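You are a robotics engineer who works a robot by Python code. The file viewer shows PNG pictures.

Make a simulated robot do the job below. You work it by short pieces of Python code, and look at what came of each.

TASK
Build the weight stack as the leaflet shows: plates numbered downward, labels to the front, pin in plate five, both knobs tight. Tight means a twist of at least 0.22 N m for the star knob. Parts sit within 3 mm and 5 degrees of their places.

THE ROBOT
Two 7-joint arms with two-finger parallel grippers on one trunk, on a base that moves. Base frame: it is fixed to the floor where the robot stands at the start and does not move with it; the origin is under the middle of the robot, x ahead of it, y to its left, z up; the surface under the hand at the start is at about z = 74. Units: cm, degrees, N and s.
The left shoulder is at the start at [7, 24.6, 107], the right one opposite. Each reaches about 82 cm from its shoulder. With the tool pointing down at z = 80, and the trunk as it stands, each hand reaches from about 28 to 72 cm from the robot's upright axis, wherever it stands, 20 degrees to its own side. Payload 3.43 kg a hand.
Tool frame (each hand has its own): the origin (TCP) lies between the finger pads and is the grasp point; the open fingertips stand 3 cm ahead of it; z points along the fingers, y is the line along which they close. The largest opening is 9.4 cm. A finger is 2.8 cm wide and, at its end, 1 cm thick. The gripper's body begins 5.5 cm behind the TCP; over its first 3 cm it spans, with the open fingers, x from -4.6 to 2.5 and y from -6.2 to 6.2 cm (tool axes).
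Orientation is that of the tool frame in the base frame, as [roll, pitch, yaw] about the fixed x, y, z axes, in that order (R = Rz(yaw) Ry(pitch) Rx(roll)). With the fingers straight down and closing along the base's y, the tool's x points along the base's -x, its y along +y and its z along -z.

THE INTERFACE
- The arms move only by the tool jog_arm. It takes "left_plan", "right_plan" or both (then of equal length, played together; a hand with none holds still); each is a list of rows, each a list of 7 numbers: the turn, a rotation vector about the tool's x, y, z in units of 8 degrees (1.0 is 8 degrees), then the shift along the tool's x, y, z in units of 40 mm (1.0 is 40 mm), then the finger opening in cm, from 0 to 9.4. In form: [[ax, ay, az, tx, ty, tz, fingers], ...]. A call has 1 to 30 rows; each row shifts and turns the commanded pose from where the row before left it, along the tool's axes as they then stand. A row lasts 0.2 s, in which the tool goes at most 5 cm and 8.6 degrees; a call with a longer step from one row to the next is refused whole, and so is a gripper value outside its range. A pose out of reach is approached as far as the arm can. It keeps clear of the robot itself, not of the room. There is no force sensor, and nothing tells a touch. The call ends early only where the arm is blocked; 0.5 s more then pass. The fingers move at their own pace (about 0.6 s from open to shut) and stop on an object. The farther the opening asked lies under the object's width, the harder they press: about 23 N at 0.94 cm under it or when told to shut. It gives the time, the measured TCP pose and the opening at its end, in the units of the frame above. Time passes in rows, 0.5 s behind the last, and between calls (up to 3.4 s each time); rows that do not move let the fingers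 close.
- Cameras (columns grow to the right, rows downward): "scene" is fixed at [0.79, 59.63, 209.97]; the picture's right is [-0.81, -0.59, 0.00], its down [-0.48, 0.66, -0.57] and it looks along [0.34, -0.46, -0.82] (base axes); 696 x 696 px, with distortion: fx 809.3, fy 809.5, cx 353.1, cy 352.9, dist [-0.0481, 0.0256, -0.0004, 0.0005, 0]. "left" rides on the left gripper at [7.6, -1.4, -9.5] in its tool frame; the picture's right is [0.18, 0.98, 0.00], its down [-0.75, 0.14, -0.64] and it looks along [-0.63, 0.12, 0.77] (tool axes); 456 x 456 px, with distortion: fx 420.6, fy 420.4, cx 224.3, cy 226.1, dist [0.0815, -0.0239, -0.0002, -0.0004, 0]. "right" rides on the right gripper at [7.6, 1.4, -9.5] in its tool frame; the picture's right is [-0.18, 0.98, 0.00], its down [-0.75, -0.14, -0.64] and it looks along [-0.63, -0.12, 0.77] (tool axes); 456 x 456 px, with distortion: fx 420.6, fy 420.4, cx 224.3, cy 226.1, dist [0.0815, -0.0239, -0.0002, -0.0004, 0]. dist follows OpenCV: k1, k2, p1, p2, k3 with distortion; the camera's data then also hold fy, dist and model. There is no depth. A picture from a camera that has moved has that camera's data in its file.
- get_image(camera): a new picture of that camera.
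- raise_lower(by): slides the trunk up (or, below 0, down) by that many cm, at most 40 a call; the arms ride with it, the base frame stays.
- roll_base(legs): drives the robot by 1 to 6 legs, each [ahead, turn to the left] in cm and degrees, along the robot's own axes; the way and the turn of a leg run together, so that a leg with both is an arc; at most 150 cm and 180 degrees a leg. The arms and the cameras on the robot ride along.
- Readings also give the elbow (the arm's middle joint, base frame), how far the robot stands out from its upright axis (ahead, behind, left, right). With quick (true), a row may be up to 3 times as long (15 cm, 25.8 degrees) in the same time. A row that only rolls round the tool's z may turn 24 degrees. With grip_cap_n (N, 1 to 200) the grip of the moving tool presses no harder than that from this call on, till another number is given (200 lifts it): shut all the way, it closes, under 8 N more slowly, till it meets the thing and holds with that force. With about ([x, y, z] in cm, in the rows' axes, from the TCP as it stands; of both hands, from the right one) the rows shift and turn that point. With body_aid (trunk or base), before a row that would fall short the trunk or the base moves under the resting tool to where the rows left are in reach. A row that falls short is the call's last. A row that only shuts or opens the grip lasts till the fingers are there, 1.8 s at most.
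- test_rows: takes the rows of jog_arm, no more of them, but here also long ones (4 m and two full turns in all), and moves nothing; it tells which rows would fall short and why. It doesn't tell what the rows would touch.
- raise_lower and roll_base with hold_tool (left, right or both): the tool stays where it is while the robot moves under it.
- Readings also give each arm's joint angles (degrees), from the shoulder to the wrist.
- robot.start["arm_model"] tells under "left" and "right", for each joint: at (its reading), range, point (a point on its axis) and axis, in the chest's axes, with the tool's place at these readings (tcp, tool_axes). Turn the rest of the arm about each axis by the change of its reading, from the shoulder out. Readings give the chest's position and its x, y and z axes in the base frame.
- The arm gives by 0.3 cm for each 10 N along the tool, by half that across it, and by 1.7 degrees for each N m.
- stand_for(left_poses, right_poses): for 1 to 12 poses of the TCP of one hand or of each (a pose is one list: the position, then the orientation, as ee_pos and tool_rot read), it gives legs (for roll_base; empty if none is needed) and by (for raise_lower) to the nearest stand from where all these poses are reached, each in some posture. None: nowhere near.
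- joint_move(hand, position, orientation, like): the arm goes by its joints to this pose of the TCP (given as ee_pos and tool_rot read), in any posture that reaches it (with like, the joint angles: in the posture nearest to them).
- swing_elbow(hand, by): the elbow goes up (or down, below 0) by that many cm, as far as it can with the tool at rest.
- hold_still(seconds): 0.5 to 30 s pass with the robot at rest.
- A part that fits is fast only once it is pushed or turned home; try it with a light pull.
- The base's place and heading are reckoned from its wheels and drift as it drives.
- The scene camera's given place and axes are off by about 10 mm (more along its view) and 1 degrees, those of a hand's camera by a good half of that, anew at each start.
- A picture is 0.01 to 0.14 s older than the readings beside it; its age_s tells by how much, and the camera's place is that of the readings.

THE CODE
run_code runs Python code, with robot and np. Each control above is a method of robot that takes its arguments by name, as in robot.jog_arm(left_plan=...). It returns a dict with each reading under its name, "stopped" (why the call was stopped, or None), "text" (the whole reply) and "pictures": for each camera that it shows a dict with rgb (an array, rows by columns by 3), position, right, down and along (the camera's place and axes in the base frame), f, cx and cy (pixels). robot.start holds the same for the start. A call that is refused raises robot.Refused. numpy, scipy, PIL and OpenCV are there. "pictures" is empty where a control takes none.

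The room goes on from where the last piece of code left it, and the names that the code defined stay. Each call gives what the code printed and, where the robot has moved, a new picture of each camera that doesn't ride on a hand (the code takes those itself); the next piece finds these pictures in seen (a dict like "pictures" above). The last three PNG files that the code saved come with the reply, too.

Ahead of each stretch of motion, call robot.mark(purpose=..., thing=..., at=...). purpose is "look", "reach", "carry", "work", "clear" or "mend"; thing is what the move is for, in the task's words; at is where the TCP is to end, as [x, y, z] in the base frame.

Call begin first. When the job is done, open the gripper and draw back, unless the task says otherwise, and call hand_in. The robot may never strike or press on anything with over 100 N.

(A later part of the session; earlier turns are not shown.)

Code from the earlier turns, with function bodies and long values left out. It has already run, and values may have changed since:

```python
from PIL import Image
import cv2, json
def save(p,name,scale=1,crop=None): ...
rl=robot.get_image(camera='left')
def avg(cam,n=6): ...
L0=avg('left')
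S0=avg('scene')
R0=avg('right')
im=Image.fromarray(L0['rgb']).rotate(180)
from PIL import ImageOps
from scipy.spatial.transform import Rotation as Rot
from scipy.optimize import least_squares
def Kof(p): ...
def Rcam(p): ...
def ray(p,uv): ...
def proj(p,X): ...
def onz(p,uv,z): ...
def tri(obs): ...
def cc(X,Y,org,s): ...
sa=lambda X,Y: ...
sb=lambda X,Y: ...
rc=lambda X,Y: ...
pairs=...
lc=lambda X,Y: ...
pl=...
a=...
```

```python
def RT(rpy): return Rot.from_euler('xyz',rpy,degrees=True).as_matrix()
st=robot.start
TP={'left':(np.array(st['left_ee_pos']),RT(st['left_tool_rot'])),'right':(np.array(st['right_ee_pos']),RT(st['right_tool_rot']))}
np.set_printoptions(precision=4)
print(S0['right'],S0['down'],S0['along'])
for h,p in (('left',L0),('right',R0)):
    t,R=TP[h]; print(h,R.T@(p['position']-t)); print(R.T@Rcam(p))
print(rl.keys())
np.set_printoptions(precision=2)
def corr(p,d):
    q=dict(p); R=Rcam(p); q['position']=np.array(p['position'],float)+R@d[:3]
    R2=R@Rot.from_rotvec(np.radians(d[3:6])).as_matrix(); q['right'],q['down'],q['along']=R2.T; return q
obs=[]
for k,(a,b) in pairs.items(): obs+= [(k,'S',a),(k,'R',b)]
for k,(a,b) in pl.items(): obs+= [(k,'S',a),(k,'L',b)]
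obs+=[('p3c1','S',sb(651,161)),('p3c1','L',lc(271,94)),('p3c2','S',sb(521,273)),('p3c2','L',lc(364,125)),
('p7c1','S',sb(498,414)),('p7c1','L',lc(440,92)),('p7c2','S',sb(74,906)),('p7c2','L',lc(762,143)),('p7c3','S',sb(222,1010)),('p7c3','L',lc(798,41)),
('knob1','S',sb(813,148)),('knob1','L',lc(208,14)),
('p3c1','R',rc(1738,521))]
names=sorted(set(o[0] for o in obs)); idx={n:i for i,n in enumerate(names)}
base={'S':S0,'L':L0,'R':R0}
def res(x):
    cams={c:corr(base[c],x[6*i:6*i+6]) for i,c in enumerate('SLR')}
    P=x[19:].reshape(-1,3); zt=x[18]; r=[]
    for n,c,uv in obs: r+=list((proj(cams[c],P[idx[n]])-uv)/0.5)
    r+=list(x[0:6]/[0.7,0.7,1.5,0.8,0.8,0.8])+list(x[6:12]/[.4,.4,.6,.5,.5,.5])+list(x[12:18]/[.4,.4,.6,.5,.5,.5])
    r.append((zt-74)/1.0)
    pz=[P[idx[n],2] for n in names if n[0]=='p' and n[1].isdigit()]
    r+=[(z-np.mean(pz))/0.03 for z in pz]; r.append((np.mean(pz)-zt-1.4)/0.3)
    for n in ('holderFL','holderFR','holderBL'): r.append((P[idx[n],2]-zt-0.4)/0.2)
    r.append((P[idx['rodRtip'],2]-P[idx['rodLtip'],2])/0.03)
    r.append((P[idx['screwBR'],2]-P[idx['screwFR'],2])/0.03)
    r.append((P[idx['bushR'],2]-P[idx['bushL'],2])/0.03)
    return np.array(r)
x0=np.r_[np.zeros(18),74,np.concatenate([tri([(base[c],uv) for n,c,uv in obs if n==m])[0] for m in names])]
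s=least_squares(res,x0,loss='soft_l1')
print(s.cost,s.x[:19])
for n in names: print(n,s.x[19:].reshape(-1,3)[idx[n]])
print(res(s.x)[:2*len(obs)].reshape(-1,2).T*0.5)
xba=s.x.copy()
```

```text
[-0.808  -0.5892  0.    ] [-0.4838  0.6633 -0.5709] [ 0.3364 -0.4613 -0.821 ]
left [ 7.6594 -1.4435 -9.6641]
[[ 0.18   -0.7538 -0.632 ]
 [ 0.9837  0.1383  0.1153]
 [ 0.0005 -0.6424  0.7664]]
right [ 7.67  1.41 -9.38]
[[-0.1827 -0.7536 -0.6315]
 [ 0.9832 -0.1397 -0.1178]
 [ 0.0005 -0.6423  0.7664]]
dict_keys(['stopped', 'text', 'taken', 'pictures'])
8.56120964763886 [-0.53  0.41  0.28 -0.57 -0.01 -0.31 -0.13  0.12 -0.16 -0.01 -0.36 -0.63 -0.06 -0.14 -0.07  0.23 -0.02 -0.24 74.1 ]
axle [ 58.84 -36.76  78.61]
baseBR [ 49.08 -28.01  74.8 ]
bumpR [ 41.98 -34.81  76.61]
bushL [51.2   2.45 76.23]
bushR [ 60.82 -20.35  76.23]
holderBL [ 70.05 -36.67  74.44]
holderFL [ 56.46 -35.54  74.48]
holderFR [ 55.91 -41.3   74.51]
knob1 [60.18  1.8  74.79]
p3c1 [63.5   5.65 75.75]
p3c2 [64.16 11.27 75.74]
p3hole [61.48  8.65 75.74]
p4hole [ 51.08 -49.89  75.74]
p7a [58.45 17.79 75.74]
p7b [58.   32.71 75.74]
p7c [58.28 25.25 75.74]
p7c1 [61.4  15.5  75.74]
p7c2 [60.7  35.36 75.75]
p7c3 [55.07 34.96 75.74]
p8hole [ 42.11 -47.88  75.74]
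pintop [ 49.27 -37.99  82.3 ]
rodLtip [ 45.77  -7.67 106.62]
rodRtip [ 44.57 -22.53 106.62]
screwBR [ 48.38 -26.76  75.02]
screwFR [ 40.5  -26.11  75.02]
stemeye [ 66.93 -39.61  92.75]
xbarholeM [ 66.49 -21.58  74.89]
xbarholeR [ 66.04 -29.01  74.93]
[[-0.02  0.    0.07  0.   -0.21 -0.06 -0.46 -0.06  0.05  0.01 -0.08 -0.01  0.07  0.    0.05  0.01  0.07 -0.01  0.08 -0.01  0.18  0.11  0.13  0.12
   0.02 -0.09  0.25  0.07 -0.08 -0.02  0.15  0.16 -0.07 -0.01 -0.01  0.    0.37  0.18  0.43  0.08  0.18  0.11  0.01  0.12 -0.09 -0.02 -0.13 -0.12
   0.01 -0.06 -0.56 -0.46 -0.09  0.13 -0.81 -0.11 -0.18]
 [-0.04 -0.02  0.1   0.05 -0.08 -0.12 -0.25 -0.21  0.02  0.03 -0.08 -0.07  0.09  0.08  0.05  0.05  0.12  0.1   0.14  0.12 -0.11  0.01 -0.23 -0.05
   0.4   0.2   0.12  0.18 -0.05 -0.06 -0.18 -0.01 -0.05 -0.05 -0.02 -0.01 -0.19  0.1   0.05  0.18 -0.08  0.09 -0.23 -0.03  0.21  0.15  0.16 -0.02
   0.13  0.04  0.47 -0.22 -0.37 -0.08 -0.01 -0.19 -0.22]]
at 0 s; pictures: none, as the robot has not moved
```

```python
from PIL import ImageDraw
Sc=corr(S0,xba[0:6])
def overlay(p,crop,s,name,lines=(),pts=(),gamma=0.7):
    a=(255*(p['rgb']/255.)**gamma).astype(np.uint8)
    im=Image.fromarray(a).crop(crop); im=im.resize((im.width*s,im.height*s),Image.BICUBIC); d=ImageDraw.Draw(im)
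    f=lambda X:tuple(((proj(p,X)-np.array(crop[:2])+0.5)*s).tolist())
    for L,c in lines: d.line([f(X) for X in L],fill=c,width=1)
    for X,c in pts:
        u,v=f(X); d.ellipse([u-3,v-3,u+3,v+3],outline=c)
    im.save(name)
def box(t,R,lo,hi,c):
    import itertools
    out=[]
    for a in range(3):
        o=[i for i in range(3) if i!=a]
        for u,v in itertools.product((0,1),(0,1)):
            A=np.zeros(3);B=np.zeros(3);A[a]=lo[a];B[a]=hi[a]
            A[o[0]]=B[o[0]]=(lo,hi)[u][o[0]];A[o[1]]=B[o[1]]=(lo,hi)[v][o[1]]
            out.append(([t+R@A,t+R@B],c))
    return out
t,R=TP['right']
lines=box(t,R,(-4.6,-6.2,-8.5),(2.5,6.2,-5.5),'yellow')+box(t,R,(-1.4,4.7,-5.5),(1.4,5.7,3),'cyan')
overlay(Sc,(430,50,590,250),7,'a.png',lines,[(t+R@[7.6,1.4,-9.5],'red'),(t,'red'),(t+R@[0,0,-19],'red'),(t+R@[0,0,-13.5],'red')])
overlay(Sc,(430,50,590,250),7,'b.png')
t,R=TP['left']
lines=box(t,R,(-4.6,-6.2,-8.5),(2.5,6.2,-5.5),'yellow')+box(t,R,(-1.4,4.7,-5.5),(1.4,5.7,3),'cyan')
overlay(Sc,(160,180,320,380),7,'c.png',lines,[(t+R@[7.6,-1.4,-9.5],'red'),(t,'red'),(t+R@[0,0,-19],'red'),(t+R@[0,0,-13.5],'red')])
```

```text
at 0 s; pictures: a.png, b.png, c.png
```

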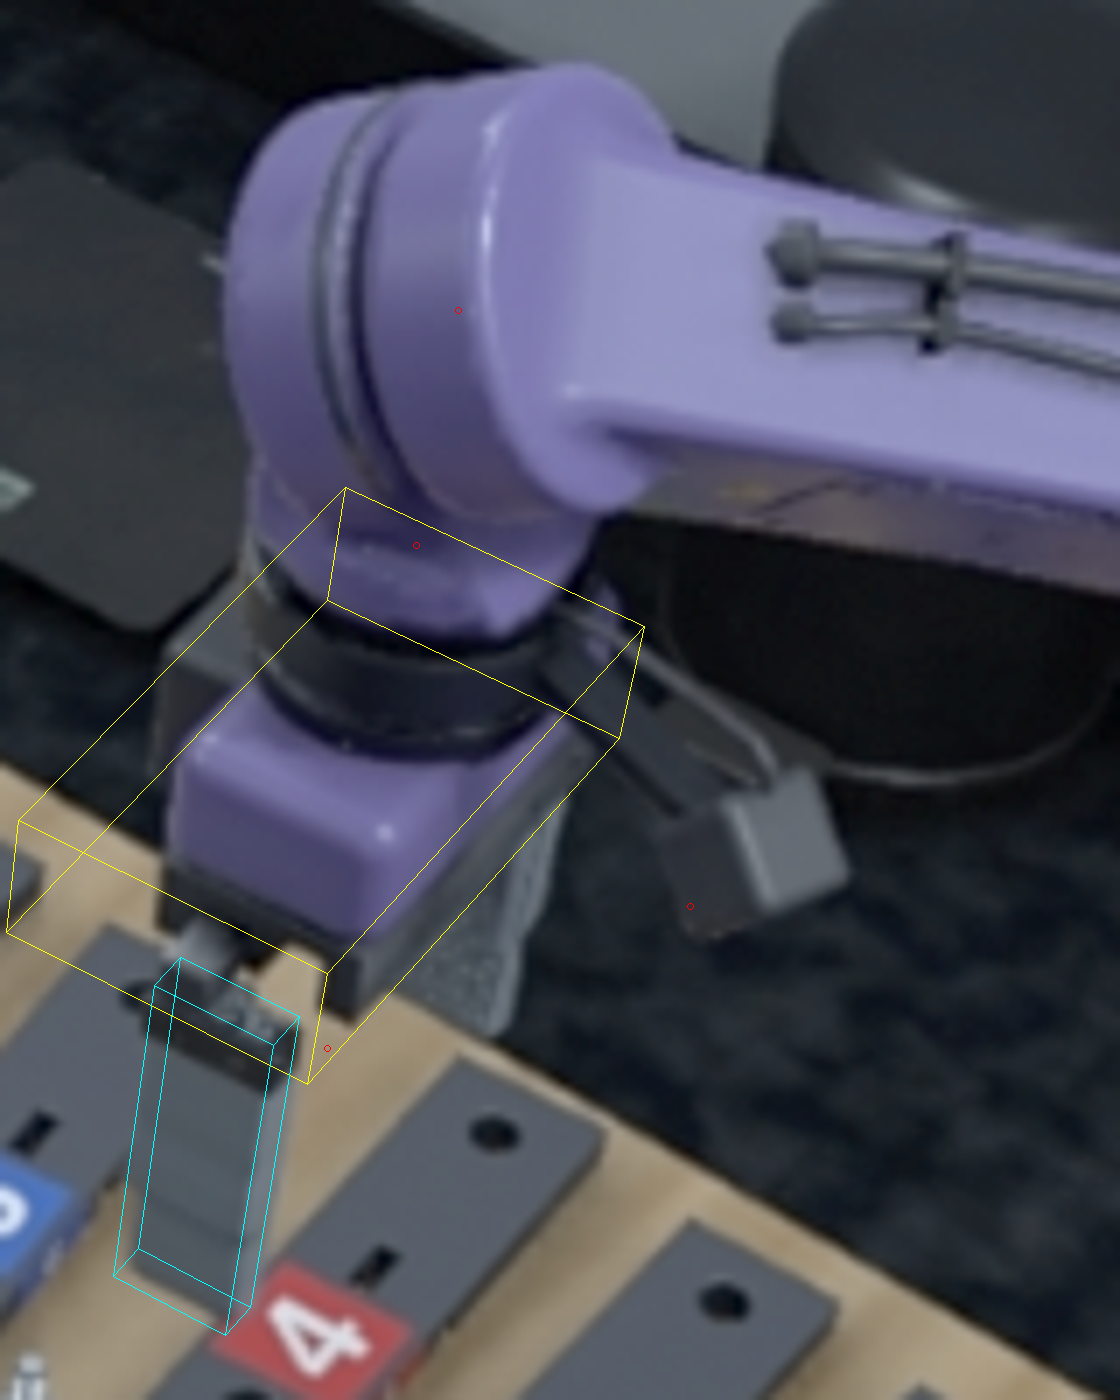

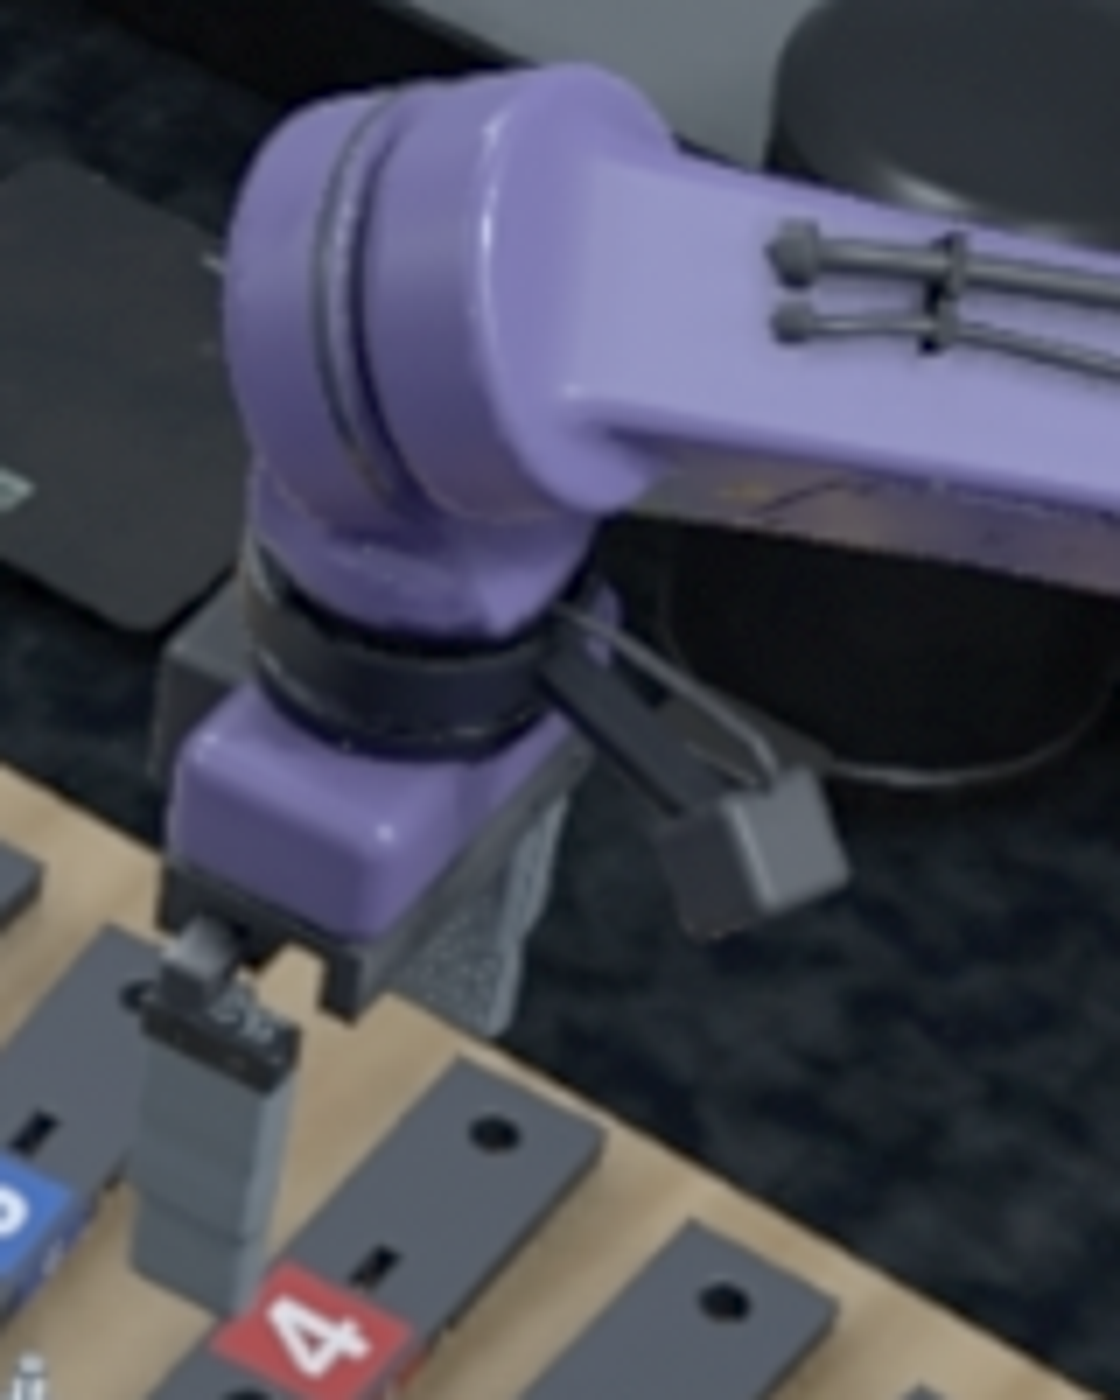

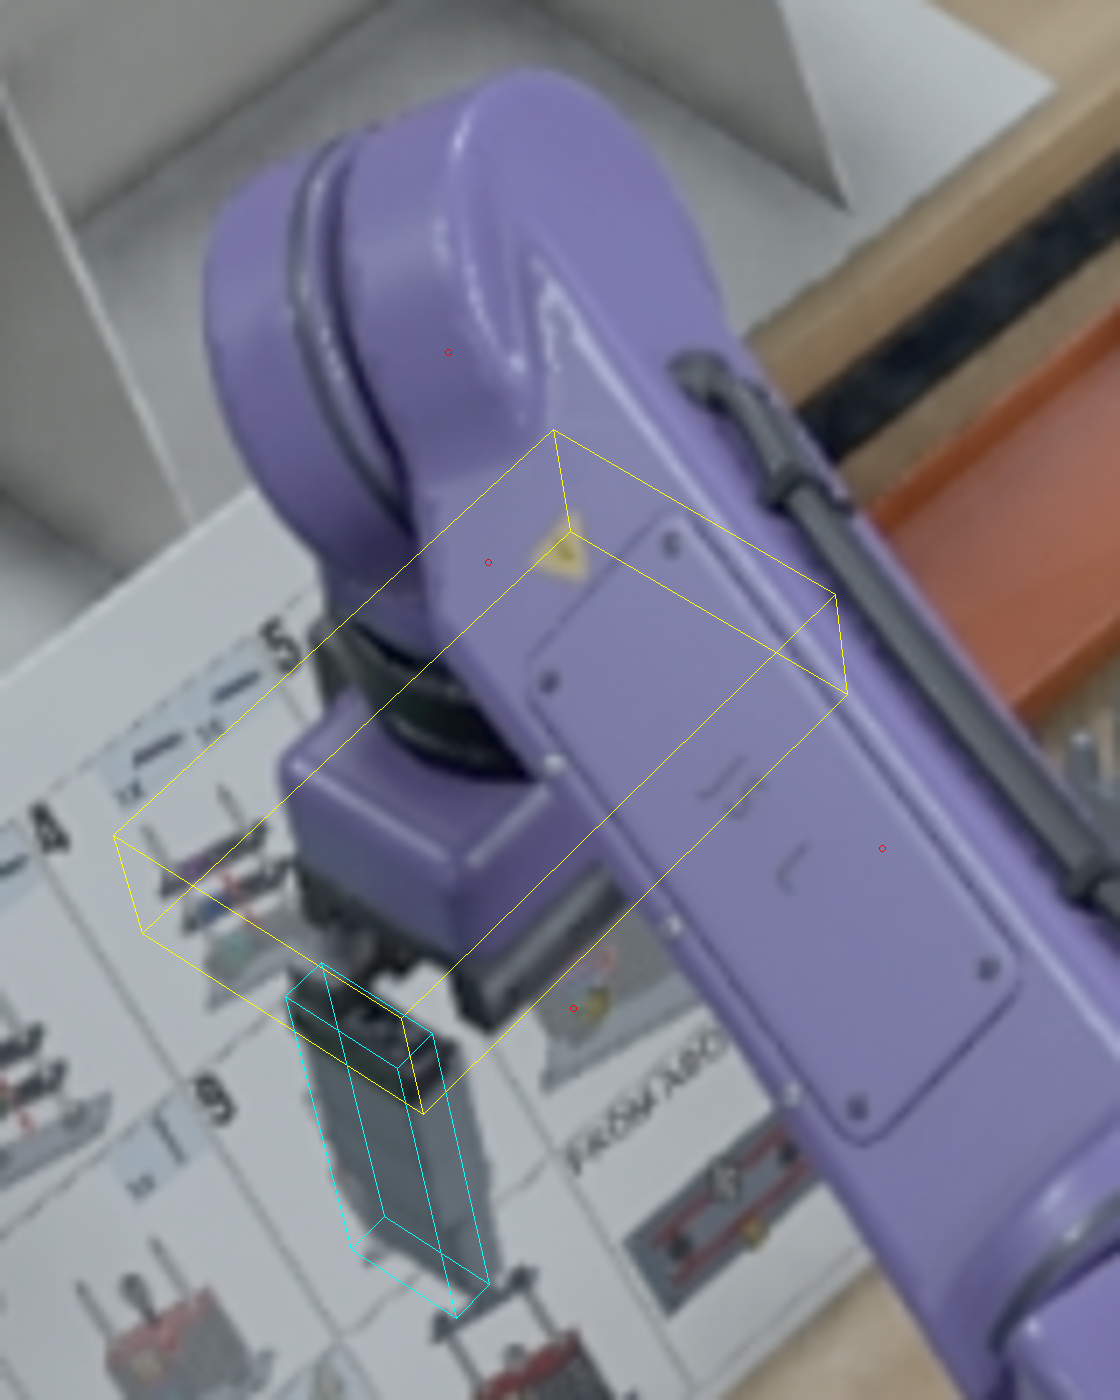

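```python
import time
Rc=corr(R0,xba[12:18]); Lc=corr(L0,xba[6:12])
s2=lambda X,Y:cc(X,Y,(0,0),2)
Z=75.74
PL={}
PL[5]=(None,onz(Sc,sa(783,141),Z),onz(Sc,sa(669,244),Z))
PL[6]=(onz(Sc,sa(769,495),Z),None,onz(Sc,sa(869,373),Z))
PL[4]=(onz(Sc,sa(1053,608),Z),onz(Sc,sa(1264,372),Z),onz(Sc,sa(1162,487),Z))
PL[8]=(onz(Sc,sa(1237,756),Z),onz(Sc,s2(1068,472),Z),onz(Sc,sa(1351,632),Z))
PL[2]=(onz(Sc,s2(1046,597),Z),onz(Sc,s2(1130,521),Z),onz(Sc,s2(1089,559),Z))
PL[3]=(onz(Sc,sb(636,261),Z),onz(Sc,sb(967,554),Z),onz(Sc,sb(800,406),Z))
PL[7]=(onz(Sc,sb(199,893),Z),onz(Sc,sb(519,518),Z),onz(Sc,sb(363,702),Z))
PL[1]=(onz(Sc,sb(421,1110),Z),onz(Sc,sb(771,738),Z),onz(Sc,sb(600,920),Z))
PL[0]=(onz(Sc,sb(628,1263),Z),onz(Sc,sb(983,885),Z),onz(Sc,sb(810,1071),Z))
for k,v in PL.items(): print(k,v)
print('bumpL',onz(Sc,sb(1117,710),76.6),'knob2',onz(Rc,rc(1440,447),75.5), 'knob1',onz(Sc,sb(813,148),75.5))
for n,uv in dict(FL=(513,1255),BL=(103,872),BR=(812,292),FR=(1190,512),Fm=(900,850)).items(): print('table',n,onz(Sc,s2(*uv),74.1))
for n,uv in dict(a=(790,1265),b=(840,1185),c=(820,1385)).items(): print('base',n,onz(Sc,s2(*uv),25),onz(Sc,s2(*uv),15))
for n,uv in dict(a=(970,995),b=(1205,660),c=(1200,1135)).items(): print('chest',n,onz(Sc,s2(*uv),115))
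for n,uv in dict(a=(266,990),b=(590,715)).items(): print('leaf',n,onz(Sc,s2(*uv),74.5))
def Rdown(az,tilt=0,lean=0):
    # az: azimuth of tool x (camera side); tilt: about tool y (+ lifts the camera side); lean: about tool x
    a=np.radians(az); x=np.array([np.cos(a),np.sin(a),0]); z=np.array([0,0,-1.]); y=np.cross(z,x)
    return np.array([x,y,z]).T@Rot.from_euler('y',tilt,degrees=True).as_matrix()@Rot.from_euler('x',lean,degrees=True).as_matrix()
def rpy(R): return Rot.from_matrix(R).as_euler('xyz',degrees=True)
print(Rdown(0,50))
def pose6(p,R): return [float(v) for v in list(p)+list(rpy(R))]
r=robot.stand_for(right_poses=[pose6([PL[5][2][0],PL[5][2][1],77.4],Rdown(-90)),pose6([45,-15,111],Rdown(-94)),pose6([45,-15,80],Rdown(-94))],left_poses=[pose6([45,-15,111],Rdown(86)),pose6([45,-15,80],Rdown(86))])
print(r)
```

```text
5 (None, array([ 72.55, -64.28,  75.74]), array([ 72.93, -56.89,  75.74]))
6 (array([ 62.53, -48.28,  75.74]), None, array([ 62.95, -55.74,  75.74]))
4 (array([ 51.1 , -49.84,  75.74]), array([ 50.94, -64.76,  75.74]), array([ 50.99, -57.36,  75.74]))
8 (array([ 42.1 , -47.81,  75.74]), array([ 41.22, -62.84,  75.74]), array([ 41.75, -55.35,  75.74]))
2 (array([ 34.42, -45.89,  75.74]), array([ 32.25, -60.58,  75.74]), array([ 33.27, -53.16,  75.74]))
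3 (array([61.51,  8.72, 75.74]), array([46.71, 10.6 , 75.74]), array([54.04,  9.66, 75.74]))
7 (array([58.02, 32.74, 75.74]), array([58.53, 17.82, 75.74]), array([58.25, 25.29, 75.74]))
1 (array([48.38, 33.81, 75.74]), array([47.66, 18.89, 75.74]), array([48.02, 26.35, 75.74]))
0 (array([40.74, 33.7 , 75.74]), array([39.69, 18.82, 75.74]), array([40.18, 26.27, 75.74]))
bumpL [39.65 12.32 76.6 ] knob2 [58.71 -4.81 75.5 ] knob1 [59.75  2.01 75.5 ]
table FL [35.86 39.28 74.1 ]
table BL [90.39 35.12 74.1 ]
table BR [ 81.67 -71.75  74.1 ]
table FR [ 27.88 -67.23  74.1 ]
table Fm [ 30.8  -12.01  74.1 ]
base a [22.75 14.11 25.  ] [23.92 11.62 15.  ]
base b [23.3   3.21 25.  ] [24.5   0.13 15.  ]
base c [12.81 22.73 25.  ] [13.45 20.71 15.  ]
chest a [ 12.62  15.97 115.  ]
chest b [ 12.47 -16.62 115.  ]
chest c [ -3.36  15.59 115.  ]
leaf a [69.   34.55 74.5 ]
leaf b [64.16 -6.35 74.5 ]
[[ 0.64  0.    0.77]
 [ 0.   -1.    0.  ]
 [ 0.77  0.   -0.64]]
{'stopped': None, 'text': 'legs: [[0.0, -33.7], [27.04, 0.0], [0.0, 33.7]]\nby: 0.0', 'legs': [[0.0, -33.7], [27.04, 0.0], [0.0, 33.7]], 'by': 0.0, 'pictures': {}}
at 0 s; pictures: scene
```

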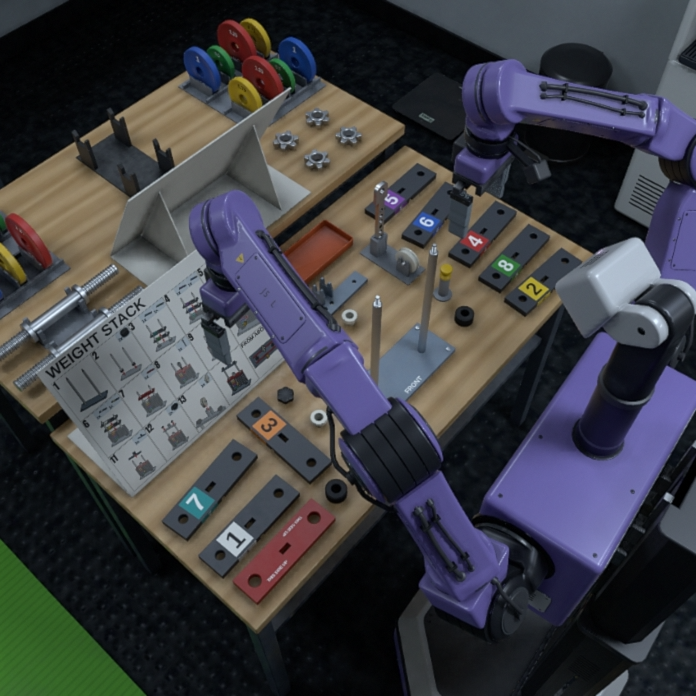

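```python
from scipy.spatial.transform import Slerp
CMD={'left':[np.array([53.02,15.35,118.7]),RT([180,0,180])],'right':[np.array([37.25,-20.22,123.45]),RT([180,0,180])]}
GR={'left':9.4,'right':9.4}
LAST={'r':robot.start}
def rv(R): return Rot.from_matrix(R).as_rotvec()
def Rv(v): return Rot.from_rotvec(v).as_matrix()
def dense(hand,wps,start=None):
    # wps: dicts p,R,g,blend(cm),v(cm/row on the way to it),w(deg/row)
    p0,R0_=start if start is not None else CMD[hand]
    P=[np.array(p0,float)];Rs=[R0_];G=[GR[hand]];V=[];W=[];B=[0]
    for w in wps:
        P.append(np.array(w.get('p',P[-1]),float));Rs.append(w.get('R',Rs[-1]));G.append(w.get('g',G[-1]));V.append(w.get('v',4.4));W.append(w.get('w',8.0));B.append(w.get('b',3.0))
    n=len(P)-1;out=[]
    L=[np.linalg.norm(P[i+1]-P[i]) for i in range(n)]
    def at(i,u): return (P[i]+(P[i+1]-P[i])*u, Rs[i]@Rv(rv(Rs[i].T@Rs[i+1])*u), G[i]+(G[i+1]-G[i])*u)
    cutA=[0]*n;cutB=[0]*n
    for i in range(1,n):
        if L[i-1]>1e-6 and L[i]>1e-6:
            b=min(B[i],0.5*L[i-1],0.5*L[i]);cutB[i-1]=b/L[i-1];cutA[i]=b/L[i]
    for i in range(n):
        for u in np.linspace(cutA[i],1-cutB[i],40): out.append(at(i,u)+(V[i],W[i]))
        if i<n-1 and cutB[i]>0:
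            a=at(i,1-cutB[i]);m=at(i,1);c=at(i+1,cutA[i+1])
            for u in np.linspace(0,1,20):
                k=[(1-u)**2,2*u*(1-u),u*u]
                out.append((k[0]*a[0]+k[1]*m[0]+k[2]*c[0], m[1]@Rv(k[0]*rv(m[1].T@a[1])+k[2]*rv(m[1].T@c[1])), k[0]*a[2]+k[1]*m[2]+k[2]*c[2], V[i]*(1-u)+V[i+1]*u, W[i]*(1-u)+W[i+1]*u))
    return out
def timing(D,acc=1.6):
    # time in rows at each dense point, with eased start and end
    ds=np.array([max(np.linalg.norm(D[i+1][0]-D[i][0]),np.degrees(np.linalg.norm(rv(D[i][1].T@D[i+1][1])))*D[i+1][3]/D[i+1][4],1e-7) for i in range(len(D)-1)])
    v=np.array([d[3] for d in D],float);v[0]=0.0;v[-1]=0.0
    for i in range(len(ds)): v[i+1]=min(v[i+1],np.sqrt(v[i]**2+2*acc*ds[i]))
    for i in range(len(ds)-1,-1,-1): v[i]=min(v[i],np.sqrt(v[i+1]**2+2*acc*ds[i]))
    return np.r_[0,np.cumsum(2*ds/np.maximum(v[1:]+v[:-1],1e-6))]
def sample(D,T,N):
    out=[]
    for t in np.linspace(0,T[-1],N+1)[1:]:
        i=min(max(np.searchsorted(T,t)-1,0),len(D)-2);u=min(1,(t-T[i])/max(T[i+1]-T[i],1e-9))
        out.append((D[i][0]+(D[i+1][0]-D[i][0])*u,D[i][1]@Rv(rv(D[i][1].T@D[i+1][1])*u),D[i][2]+(D[i+1][2]-D[i][2])*u))
    return out
def torows(hand,poses):
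    p,R=CMD[hand];rows=[]
    for q,Q,g in poses:
        rows.append([float(x) for x in list(np.degrees(rv(R.T@Q))/8)+list(R.T@(q-p)/4)+[min(9.4,max(0,g))]]);p,R=q,Q
    return rows
def plan(left=None,right=None,acc=1.6,N=None):
    Ds={h:dense(h,w) for h,w in (('left',left),('right',right)) if w}
    Ts={h:timing(D,acc) for h,D in Ds.items()}
    n=N or max(1,int(np.ceil(max(T[-1] for T in Ts.values()))))
    return {h:sample(Ds[h],Ts[h],n) for h in Ds}
def test(pl):
    kw={h+'_plan':torows(h,ps) for h,ps in pl.items()}
    n=len(next(iter(kw.values())))
    if n>30:
        k=int(np.ceil(n/30)); kw={h+'_plan':torows(h,ps[::-1][::k][::-1]) for h,ps in pl.items()}
    r=robot.test_rows(**kw); print(n,'rows:',r['text']); return r
def meas(h,r=None):
    r=r or LAST['r']; return np.array(r[h+'_ee_pos']),RT(r[h+'_tool_rot'])
def report(r,hs):
    for h in hs:
        p,R=meas(h,r)
        print(h,'pos',p,'err',p-CMD[h][0],'rot err',np.degrees(rv(R@CMD[h][1].T)),'w',r[h+'_width'],'elbow',r[h+'_elbow'],'q',r[h+'_joint angles'])
    print('clock',r['clock'],'stopped',r['stopped'],'chest',r['chest position'])
def run(pl,quiet=False,**kw):
    n=len(next(iter(pl.values())));k=int(np.ceil(n/30));edges=[int(round(n*i/k)) for i in range(k+1)]
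    for a,b in zip(edges[:-1],edges[1:]):
        r=robot.jog_arm(**{h+'_plan':torows(h,ps[a:b]) for h,ps in pl.items()},**kw);LAST['r']=r
        for h,ps in pl.items(): CMD[h]=[ps[b-1][0].copy(),ps[b-1][1].copy()];GR[h]=ps[b-1][2]
        if r['stopped']:
            print('STOPPED',r['text']);break
    if not quiet: report(r,pl.keys())
    return r
def go(left=None,right=None,acc=1.6,N=None,**kw): return run(plan(left,right,acc,N),**kw)
def grip(h,g,**kw): return run({h:[(CMD[h][0],CMD[h][1],g)]},**kw)
RB=Rdown(0,50)
pre=np.array([41.98-1.4,-34.81,77.4])+np.array([-3,0,6.5])
mid=Rdown(-90,25)
pl1=plan(right=[dict(p=[36,-31,106],R=mid,g=7.5,b=8),dict(p=pre,R=RB,g=6.0)])
r=test(pl1); print(r.keys())
```

```text
26 rows: right hand would fall short: row 17, 18, 19, 20, 21, 22, 23, 24, 25, 26 (row 17: joint 4 at its end (1 is at the shoulder); short by 1.0 cm and 4.0 degrees; the last pose is in reach with the trunk moved by 10.0 cm; with body_aid the robot looks for a place from which the rows are in reach)
dict_keys(['stopped', 'text', 'right hand would fall short', 'pictures'])
at 0 s; pictures: scene
```

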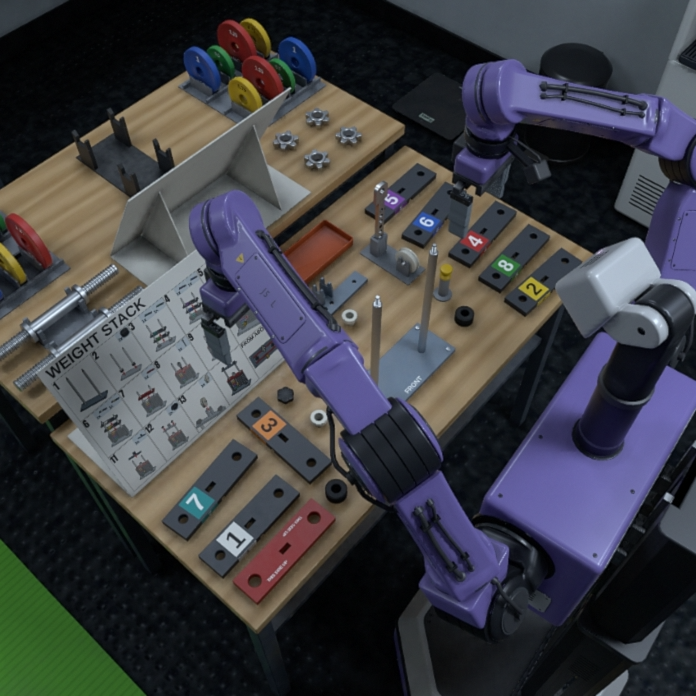

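```python
AM=robot.start['arm_model']
def fk(h,q,chest=None):
    m=AM[h];R=np.eye(3);t=np.zeros(3);pts=[];axs=[]
    for i in range(7):
        a=np.array(m['axis'][i]);a=a/np.linalg.norm(a);c=np.array(m['point'][i])
        pts.append(R@c+t);axs.append(R@a)
        Q=Rv(a*np.radians(q[i]-m['at'][i]));t=R@(c-Q@c)+t;R=R@Q
    ch=np.array(chest if chest is not None else LAST['r']['chest position'])
    T=np.array(m['tool_axes']).T;u,s_,vt=np.linalg.svd(T)
    return R@np.array(m['tcp'])+t+ch,R@(u@vt),np.array(pts)+ch,np.array(axs)
for h in ('left','right'):
    p,R,pts,axs=fk(h,robot.start[h+'_joint angles']);print(p,np.linalg.norm(pts[3]-pts[1]),np.linalg.norm(pts[5]-pts[3]))
    for q4 in (2,144):
        q=list(robot.start[h+'_joint angles']);q[3]=q4;pts=fk(h,q)[2];print(q4,np.linalg.norm(pts[5]-pts[1]))
def simq(h,poses,q0=None,chest=None):
    q=np.array(q0 if q0 is not None else LAST['r'][h+'_joint angles'],float);out=[];rg=np.array(AM[h]['range'])
    for P,Q,g in poses:
        for it in range(12):
            p,R,pts,axs=fk(h,q,chest);e=np.r_[P-p,20*rv(Q@R.T)]
            if np.linalg.norm(e)<0.02:break
            J=np.r_[np.cross(axs,p-pts).T,20*axs.T]
            dq=np.degrees(J.T@np.linalg.solve(J@J.T+0.5*np.eye(6),e))
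            lock=((q+dq<rg[:,0])|(q+dq>rg[:,1]))
            if lock.any():
                J[:,lock]=0;dq=np.degrees(J.T@np.linalg.solve(J@J.T+0.5*np.eye(6),e))
            q=np.clip(q+dq,rg[:,0],rg[:,1])
        out.append((q.copy(),pts[3].copy(),np.linalg.norm(e)))
    return out
for i,(P,Q,g) in enumerate(pl1['right'][13:19]): print(i+14,np.linalg.norm(P-19*Q[:,2]-[7,-24.6,107]))
def ringpose(c,az,phi):
    R=Rdown(az,phi);return np.array(c)-R@np.array([-0.67,0,2.39]),R
for az in (20,35,50):
    p,R=ringpose([41.98,-34.81,75.35],az,50);p2,_=ringpose([44.57,-22.53,110],az,50);p3,_=ringpose([44.57,-22.53,76.1],az,50)
    pl=plan(right=[dict(p=[38,-38,104],R=Rdown(az/2-90,20),g=7.5,b=8),dict(p=p+[0,0,6],R=R,g=6.0),dict(p=p,b=0),dict(p=p+[0,0,34],b=3),dict(p=p2,b=0),dict(p=p3)])
    print(az);test(pl);o=simq('right',pl['right']);print(np.array([x[0] for x in o[::6]]),max(x[2] for x in o))
```

```text
[ 52.96  15.36 118.71] 29.103350339296092 33.581932362537586
2 62.49768094676795
144 25.27693071360164
[ 37.17 -20.2  123.49] 29.104814034795 33.58575587338804
2 62.502016182059286
144 25.290285999586906
14 30.38451252349043
15 28.319762068075732
16 26.207042583174992
17 24.116445832692246
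18 22.177729085303206
19 20.55232692581253
20
48 rows: right hand would fall short: row 10, 11, 12, 13, 14, 15, 16, 17, 18, 21, 22, 23, 24 (row 10: joint 4 at its end (1 is at the shoulder); short by 1.3 cm and 6.0 degrees; another posture of the arm reaches the last pose; with body_aid the robot looks for a place from which the rows are in reach)
[[ 169.1    38.18   50.52   94.94   17.18 -135.71   92.56]
 [ 158.14   55.1    56.93  108.47    7.75 -148.5    63.68]
 [ 136.21   75.77   71.98  124.03   -9.98 -161.16   25.99]
 [ 109.85   97.75   83.74  143.68  -73.64 -114.02  -53.97]
 [ 107.36  117.67   59.99  143.68 -111.71  -54.11 -130.71]
 [  99.8   119.78   69.96  142.48  -95.84  -43.07 -162.4 ]
 [ 106.82   98.76  110.79  136.17  -57.72  -83.44 -133.74]
 [  92.41   90.53   86.75  142.91 -102.69  -57.96 -122.98]] 2.347781481986636
35
49 rows: right hand would fall short: row 11, 12, 13, 14, 15, 18, 19, 20, 21, 22, 23, 24, 25 (row 11: joint 4 at its end (1 is at the shoulder); short by 1.5 cm and 8.0 degrees; another posture of the arm reaches the last pose; with body_aid the robot looks for a place from which the rows are in reach)
[[ 169.09   38.18   50.56   94.94   17.17 -135.73   92.5 ]
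 [ 158.04   54.72   57.84  108.29    7.71 -148.3    63.03]
 [ 136.8    75.23   73.11  123.6    -8.56 -161.06   24.52]
 [ 111.22   98.44   86.19  141.93  -67.93 -114.61  -59.13]
 [ 114.54  121.08   60.41  143.53  -97.47  -61.89 -139.85]
 [  -1.12  127.09  137.78  131.49 -121.51   19.09 -158.66]
 [  32.28  144.2   140.63  131.72 -163.85   37.31 -101.07]
 [ -28.21  115.82  147.     83.06   34.53 -100.28  136.55]
 [ -66.    115.82  147.     83.06   59.6   -88.8    85.35]] 92.74454258287342
50
51 rows: right hand would fall short: row 15, 16, 17, 18, 19, 24, 25, 26 (row 15: joint 2, 7 at its end (1 is at the shoulder); short by 1.6 cm and 8.0 degrees; another posture of the arm reaches the last pose; with body_aid the robot looks for a place from which the rows are in reach)
[[ 169.08   38.17   50.58   94.92   17.16 -135.73   92.47]
 [ 158.24   53.99   58.49  107.81    7.86 -147.77   63.15]
 [ 138.76   73.76   72.92  122.55   -6.26 -160.81   25.35]
 [ 112.11   96.74   89.41  139.31  -59.77 -119.31  -57.76]
 [ 113.96  118.72   67.8   141.89  -85.23  -69.06 -138.86]
 [ 169.91  147.     26.44  120.69  -65.82 -121.67 -172.  ]
 [ 170.    125.22   43.3   125.49  -43.95 -108.76 -172.  ]
 [ 166.38   92.21   38.39  130.64  -48.51  -71.07 -168.64]
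 [ 170.    147.      6.41  132.22  -93.    -96.25 -171.12]] 6.979977600504274
at 0 s; pictures: scene
```

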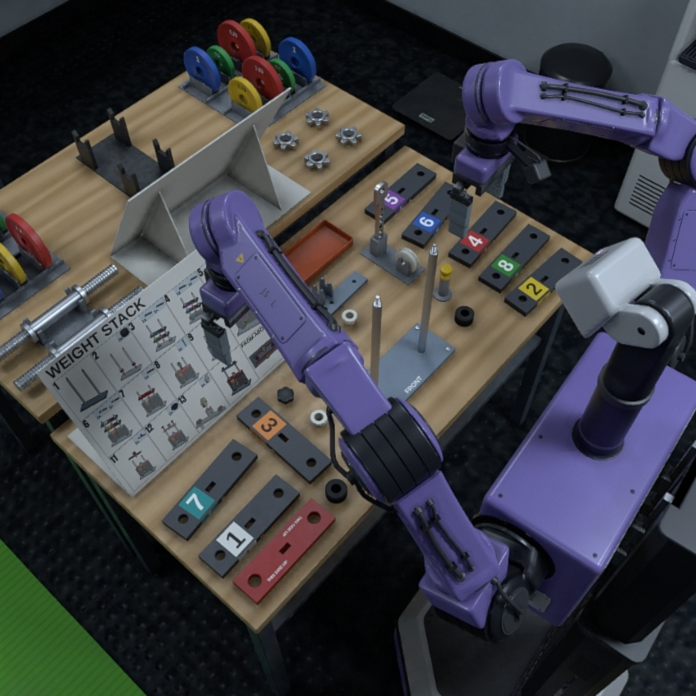

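```python
import itertools
def boxpts(lo,hi,st=0.7):
    ax=[np.linspace(a,b,max(2,int(np.ceil((b-a)/st))+1)) for a,b in zip(lo,hi)]
    G=np.array(list(itertools.product(*ax)));m=np.any(np.isclose(G,lo)|np.isclose(G,hi),axis=1);return G[m]
def camgeo(h):
    s=1 if h=='right' else -1
    Rm=np.array([[-0.182*s,-0.7537,-0.6317],[0.9833,-0.139*s,-0.1166*s],[0,-0.6423,0.7664]])
    c=np.array([7.6,1.4*s,-9.5]);B=boxpts((-1.2,-1.2,-2.5),(1.2,1.2,0),0.4)@Rm.T+c
    a=np.array([2.9,0.53*s,-13]);b=c-1.3*Rm[:,2];side=Rm[:,0]
    br=np.array([a+(b-a)*u+side*w+[0,0,k] for u in np.linspace(0,1,16) for w in(-0.8,0,0.8) for k in (-0.7,0.7)])
    return np.r_[B,br]
_body=np.r_[boxpts((-2.5,-4.6,-11),(2.5,4.6,-5.5)),boxpts((-4.6,-2.2,-11),(-2.5,2.2,-5.5))]
_sp=np.array([[np.cos(a)*np.cos(b),np.sin(a)*np.cos(b),np.sin(b)] for a in np.linspace(0,6.28,30) for b in np.linspace(-1.4,1.4,11)])
_wr=np.r_[_sp*5.2+[0,0,-19],np.array([[3.3*np.cos(a),3.3*np.sin(a),z] for a in np.linspace(0,6.28,24) for z in(-11.5,-13,-14.5)])]
_cam={h:camgeo(h) for h in('left','right')}
def handpts(h,g):
    f=np.r_[boxpts((-1.4,g/2,-5.5),(1.4,g/2+1.5,0)),boxpts((-1.4,g/2,0),(1.4,g/2+1.0,3))]
    return {'finger':np.r_[f,f*[1,-1,1]],'body':_body,'wrist':_wr,'cam':_cam[h]}
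def dseg(P,a,b):
    a=np.array(a,float);b=np.array(b,float);u=np.clip((P-a)@(b-a)/((b-a)@(b-a)),0,1);return np.linalg.norm(P-a-u[:,None]*(b-a),axis=1)
def dbox(P,c,half,yaw=0):
    Q=np.abs((P-c)@Rv([0,0,np.radians(yaw)]))-half;return np.linalg.norm(np.maximum(Q,0),axis=1)+np.minimum(Q.max(1),0)
ZT=74.1
ROD={'R':np.array([44.57,-22.53,106.62]),'L':np.array([45.77,-7.67,106.62])}
OBS={'table':lambda P:dbox(P,np.array([59,-16,ZT-2]),np.array([27.5,54,2]),-4.5),
'rodR':lambda P:dseg(P,[*ROD['R'][:2],74],ROD['R']-[0,0,0.6])-0.78,'rodL':lambda P:dseg(P,[*ROD['L'][:2],74],ROD['L']-[0,0,0.6])-0.78,
'pin':lambda P:dseg(P,[49.3,-38,74],[49.3,-38,81.5])-1.2,'stem':lambda P:dseg(P,[66.9,-39.6,74],[66.9,-39.6,93])-1.5,
'pulley':lambda P:dseg(P,[58.8,-38.5,74],[58.8,-38.5,78.6])-2.6,
'leaflet':lambda P:np.where((P[:,1]>-9)&(P[:,1]<37)&(P[:,2]<102),-((P-[66.6,14,74.1])@np.array([0.993*0.8,-0.117*0.8,-0.6])),50)}
PC={k:v[2].copy() for k,v in PL.items()}
PYAW={5:-2.9,6:3.2,4:-0.6,8:-3.4,2:-8.4,3:82.8,7:2.0,1:-2.8,0:-4.0}
for k in PC: OBS['plate%d'%k]=(lambda k:lambda P:dbox(P,PC[k]-[0,0,0.8],np.array([2.85,10,0.8]),PYAW[k]))(k)
def check(pl,skip=(),thr=2.0,arm=True):
    for h,ps in pl.items():
        best={};o=simq(h,ps) if arm else None
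        for i,(p,R,g) in enumerate(ps):
            parts={k:v@R.T+p for k,v in handpts(h,g).items()}
            if arm:
                w=p-19*R[:,2];parts['fore']=w+np.linspace(0,1,30)[:,None]*(o[i][1]-w)
            for on,f in OBS.items():
                if on in skip: continue
                for k,P in parts.items():
                    d=f(P).min()-(3.8 if k=='fore' else 0)
                    if d<best.get((k,on),(thr,0))[0]: best[(k,on)]=(round(float(d),2),i)
        print(h,len(ps),'rows; near:',best)
        if arm: print('  q end',o[-1][0],'elbow',o[-1][1],'max ik err',round(max(x[2] for x in o),2))
RINGT=np.array([0.79,0,2.27])
RAr=Rdown(-90,-46);RAl=Rdown(90,-46)
bR=np.array([41.98,-34.81,75.35]);bL=np.array([39.65,12.32,75.35])
pl=plan(right=[dict(p=[39,-37,105],R=Rdown(-135,-20),g=7.5,b=8),dict(p=bR-RAr@RINGT+[0,-4,7],R=RAr,g=6.0)],
        left=[dict(p=bL-RAl@RINGT+[0,4,7],R=RAl,g=6.0)])
check(pl);test(pl);
```

```text
left 16 rows; near: {}
  q end [128.6   70.95  30.91 124.27 -30.67 -45.73 -62.97] elbow [ 17.01  51.49 111.81] max ik err 0.01
right 16 rows; near: {}
  q end [ 168.48  104.11    7.84   95.71  -25.75 -103.42  -56.93] elbow [  8.46 -52.81  99.88] max ik err 0.02
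16 rows: every row is in reach
at 0 s; pictures: scene
```

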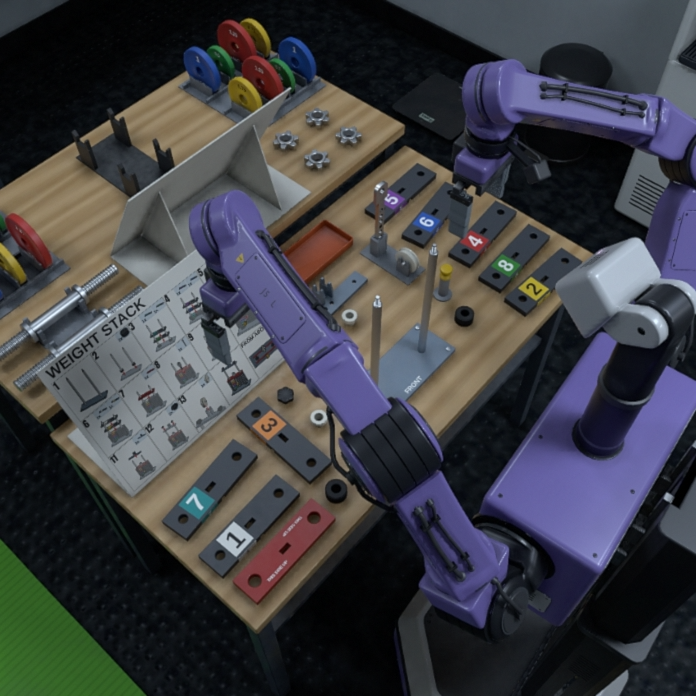

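```python
robot.mark(purpose='reach',thing='rubber bumpers',at=[float(v) for v in bR-RAr@RINGT])
r=run(pl)
VIEWS={'S0':dict(cam='scene',p=S0),'L0':dict(cam='left',p=L0,cmd=(np.array([53.02,15.35,118.7]),RT([180,0,180])),meas=TP['left']),'R0':dict(cam='right',p=R0,cmd=(np.array([37.25,-20.22,123.45]),RT([180,0,180])),meas=TP['right'])}
def snap(cam,name,n=4):
    p=avg(cam,n);VIEWS[name]=dict(cam=cam,p=p,stand=STAND)
    if cam!='scene':
        VIEWS[name].update(cmd=(CMD[cam][0].copy(),CMD[cam][1].copy()),meas=meas(cam),g=LAST['r'][cam+'_width'],q=LAST['r'][cam+'_joint angles'],chest=LAST['r']['chest position'])
    return p
STAND=0
R1=snap('right','R1');L1=snap('left','L1');S1=snap('scene','S1')
for h,p in (('right',R1),('left',L1)):
    t,R=meas(h);print(h,R.T@(p['position']-t),CMD[h][1].T@(p['position']-CMD[h][0]),fk(h,r[h+'_joint angles'])[0])
save(R1,'a.png',3,(0,0,456,370));save(L1,'b.png',3,(0,0,456,370));save(S1,'c.png',3,(130,150,600,560))
```

```text
left pos [39.56 17.32 84.62] err [-0.09 -0.08  0.12] rot err [-0.1  -0.07 -0.03] w 6.05 elbow [17.0, 51.64, 112.02] q [129.9, 70.5, 29.7, 124.5, -29.9, -45.5, -63.6]
right pos [ 42.12 -39.9   84.58] err [ 0.14 -0.01  0.08] rot err [-0.   0.   0.2] w 6.0 elbow [9.71, -53.73, 105.59] q [143.3, 91.3, 22.9, 95.7, -17.8, -91.9, -69.1]
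clock 4.2 stopped None chest [-0.07, -0.02, 106.94]
right [ 7.67  1.45 -9.44] [ 7.62  1.27 -9.51] [ 41.96 -39.88  84.52]
left [ 7.74 -1.19 -9.41] [ 7.61 -1.28 -9.43] [39.56 17.34 84.61]
at 4 s; pictures: scene, a.png, b.png, c.png
```

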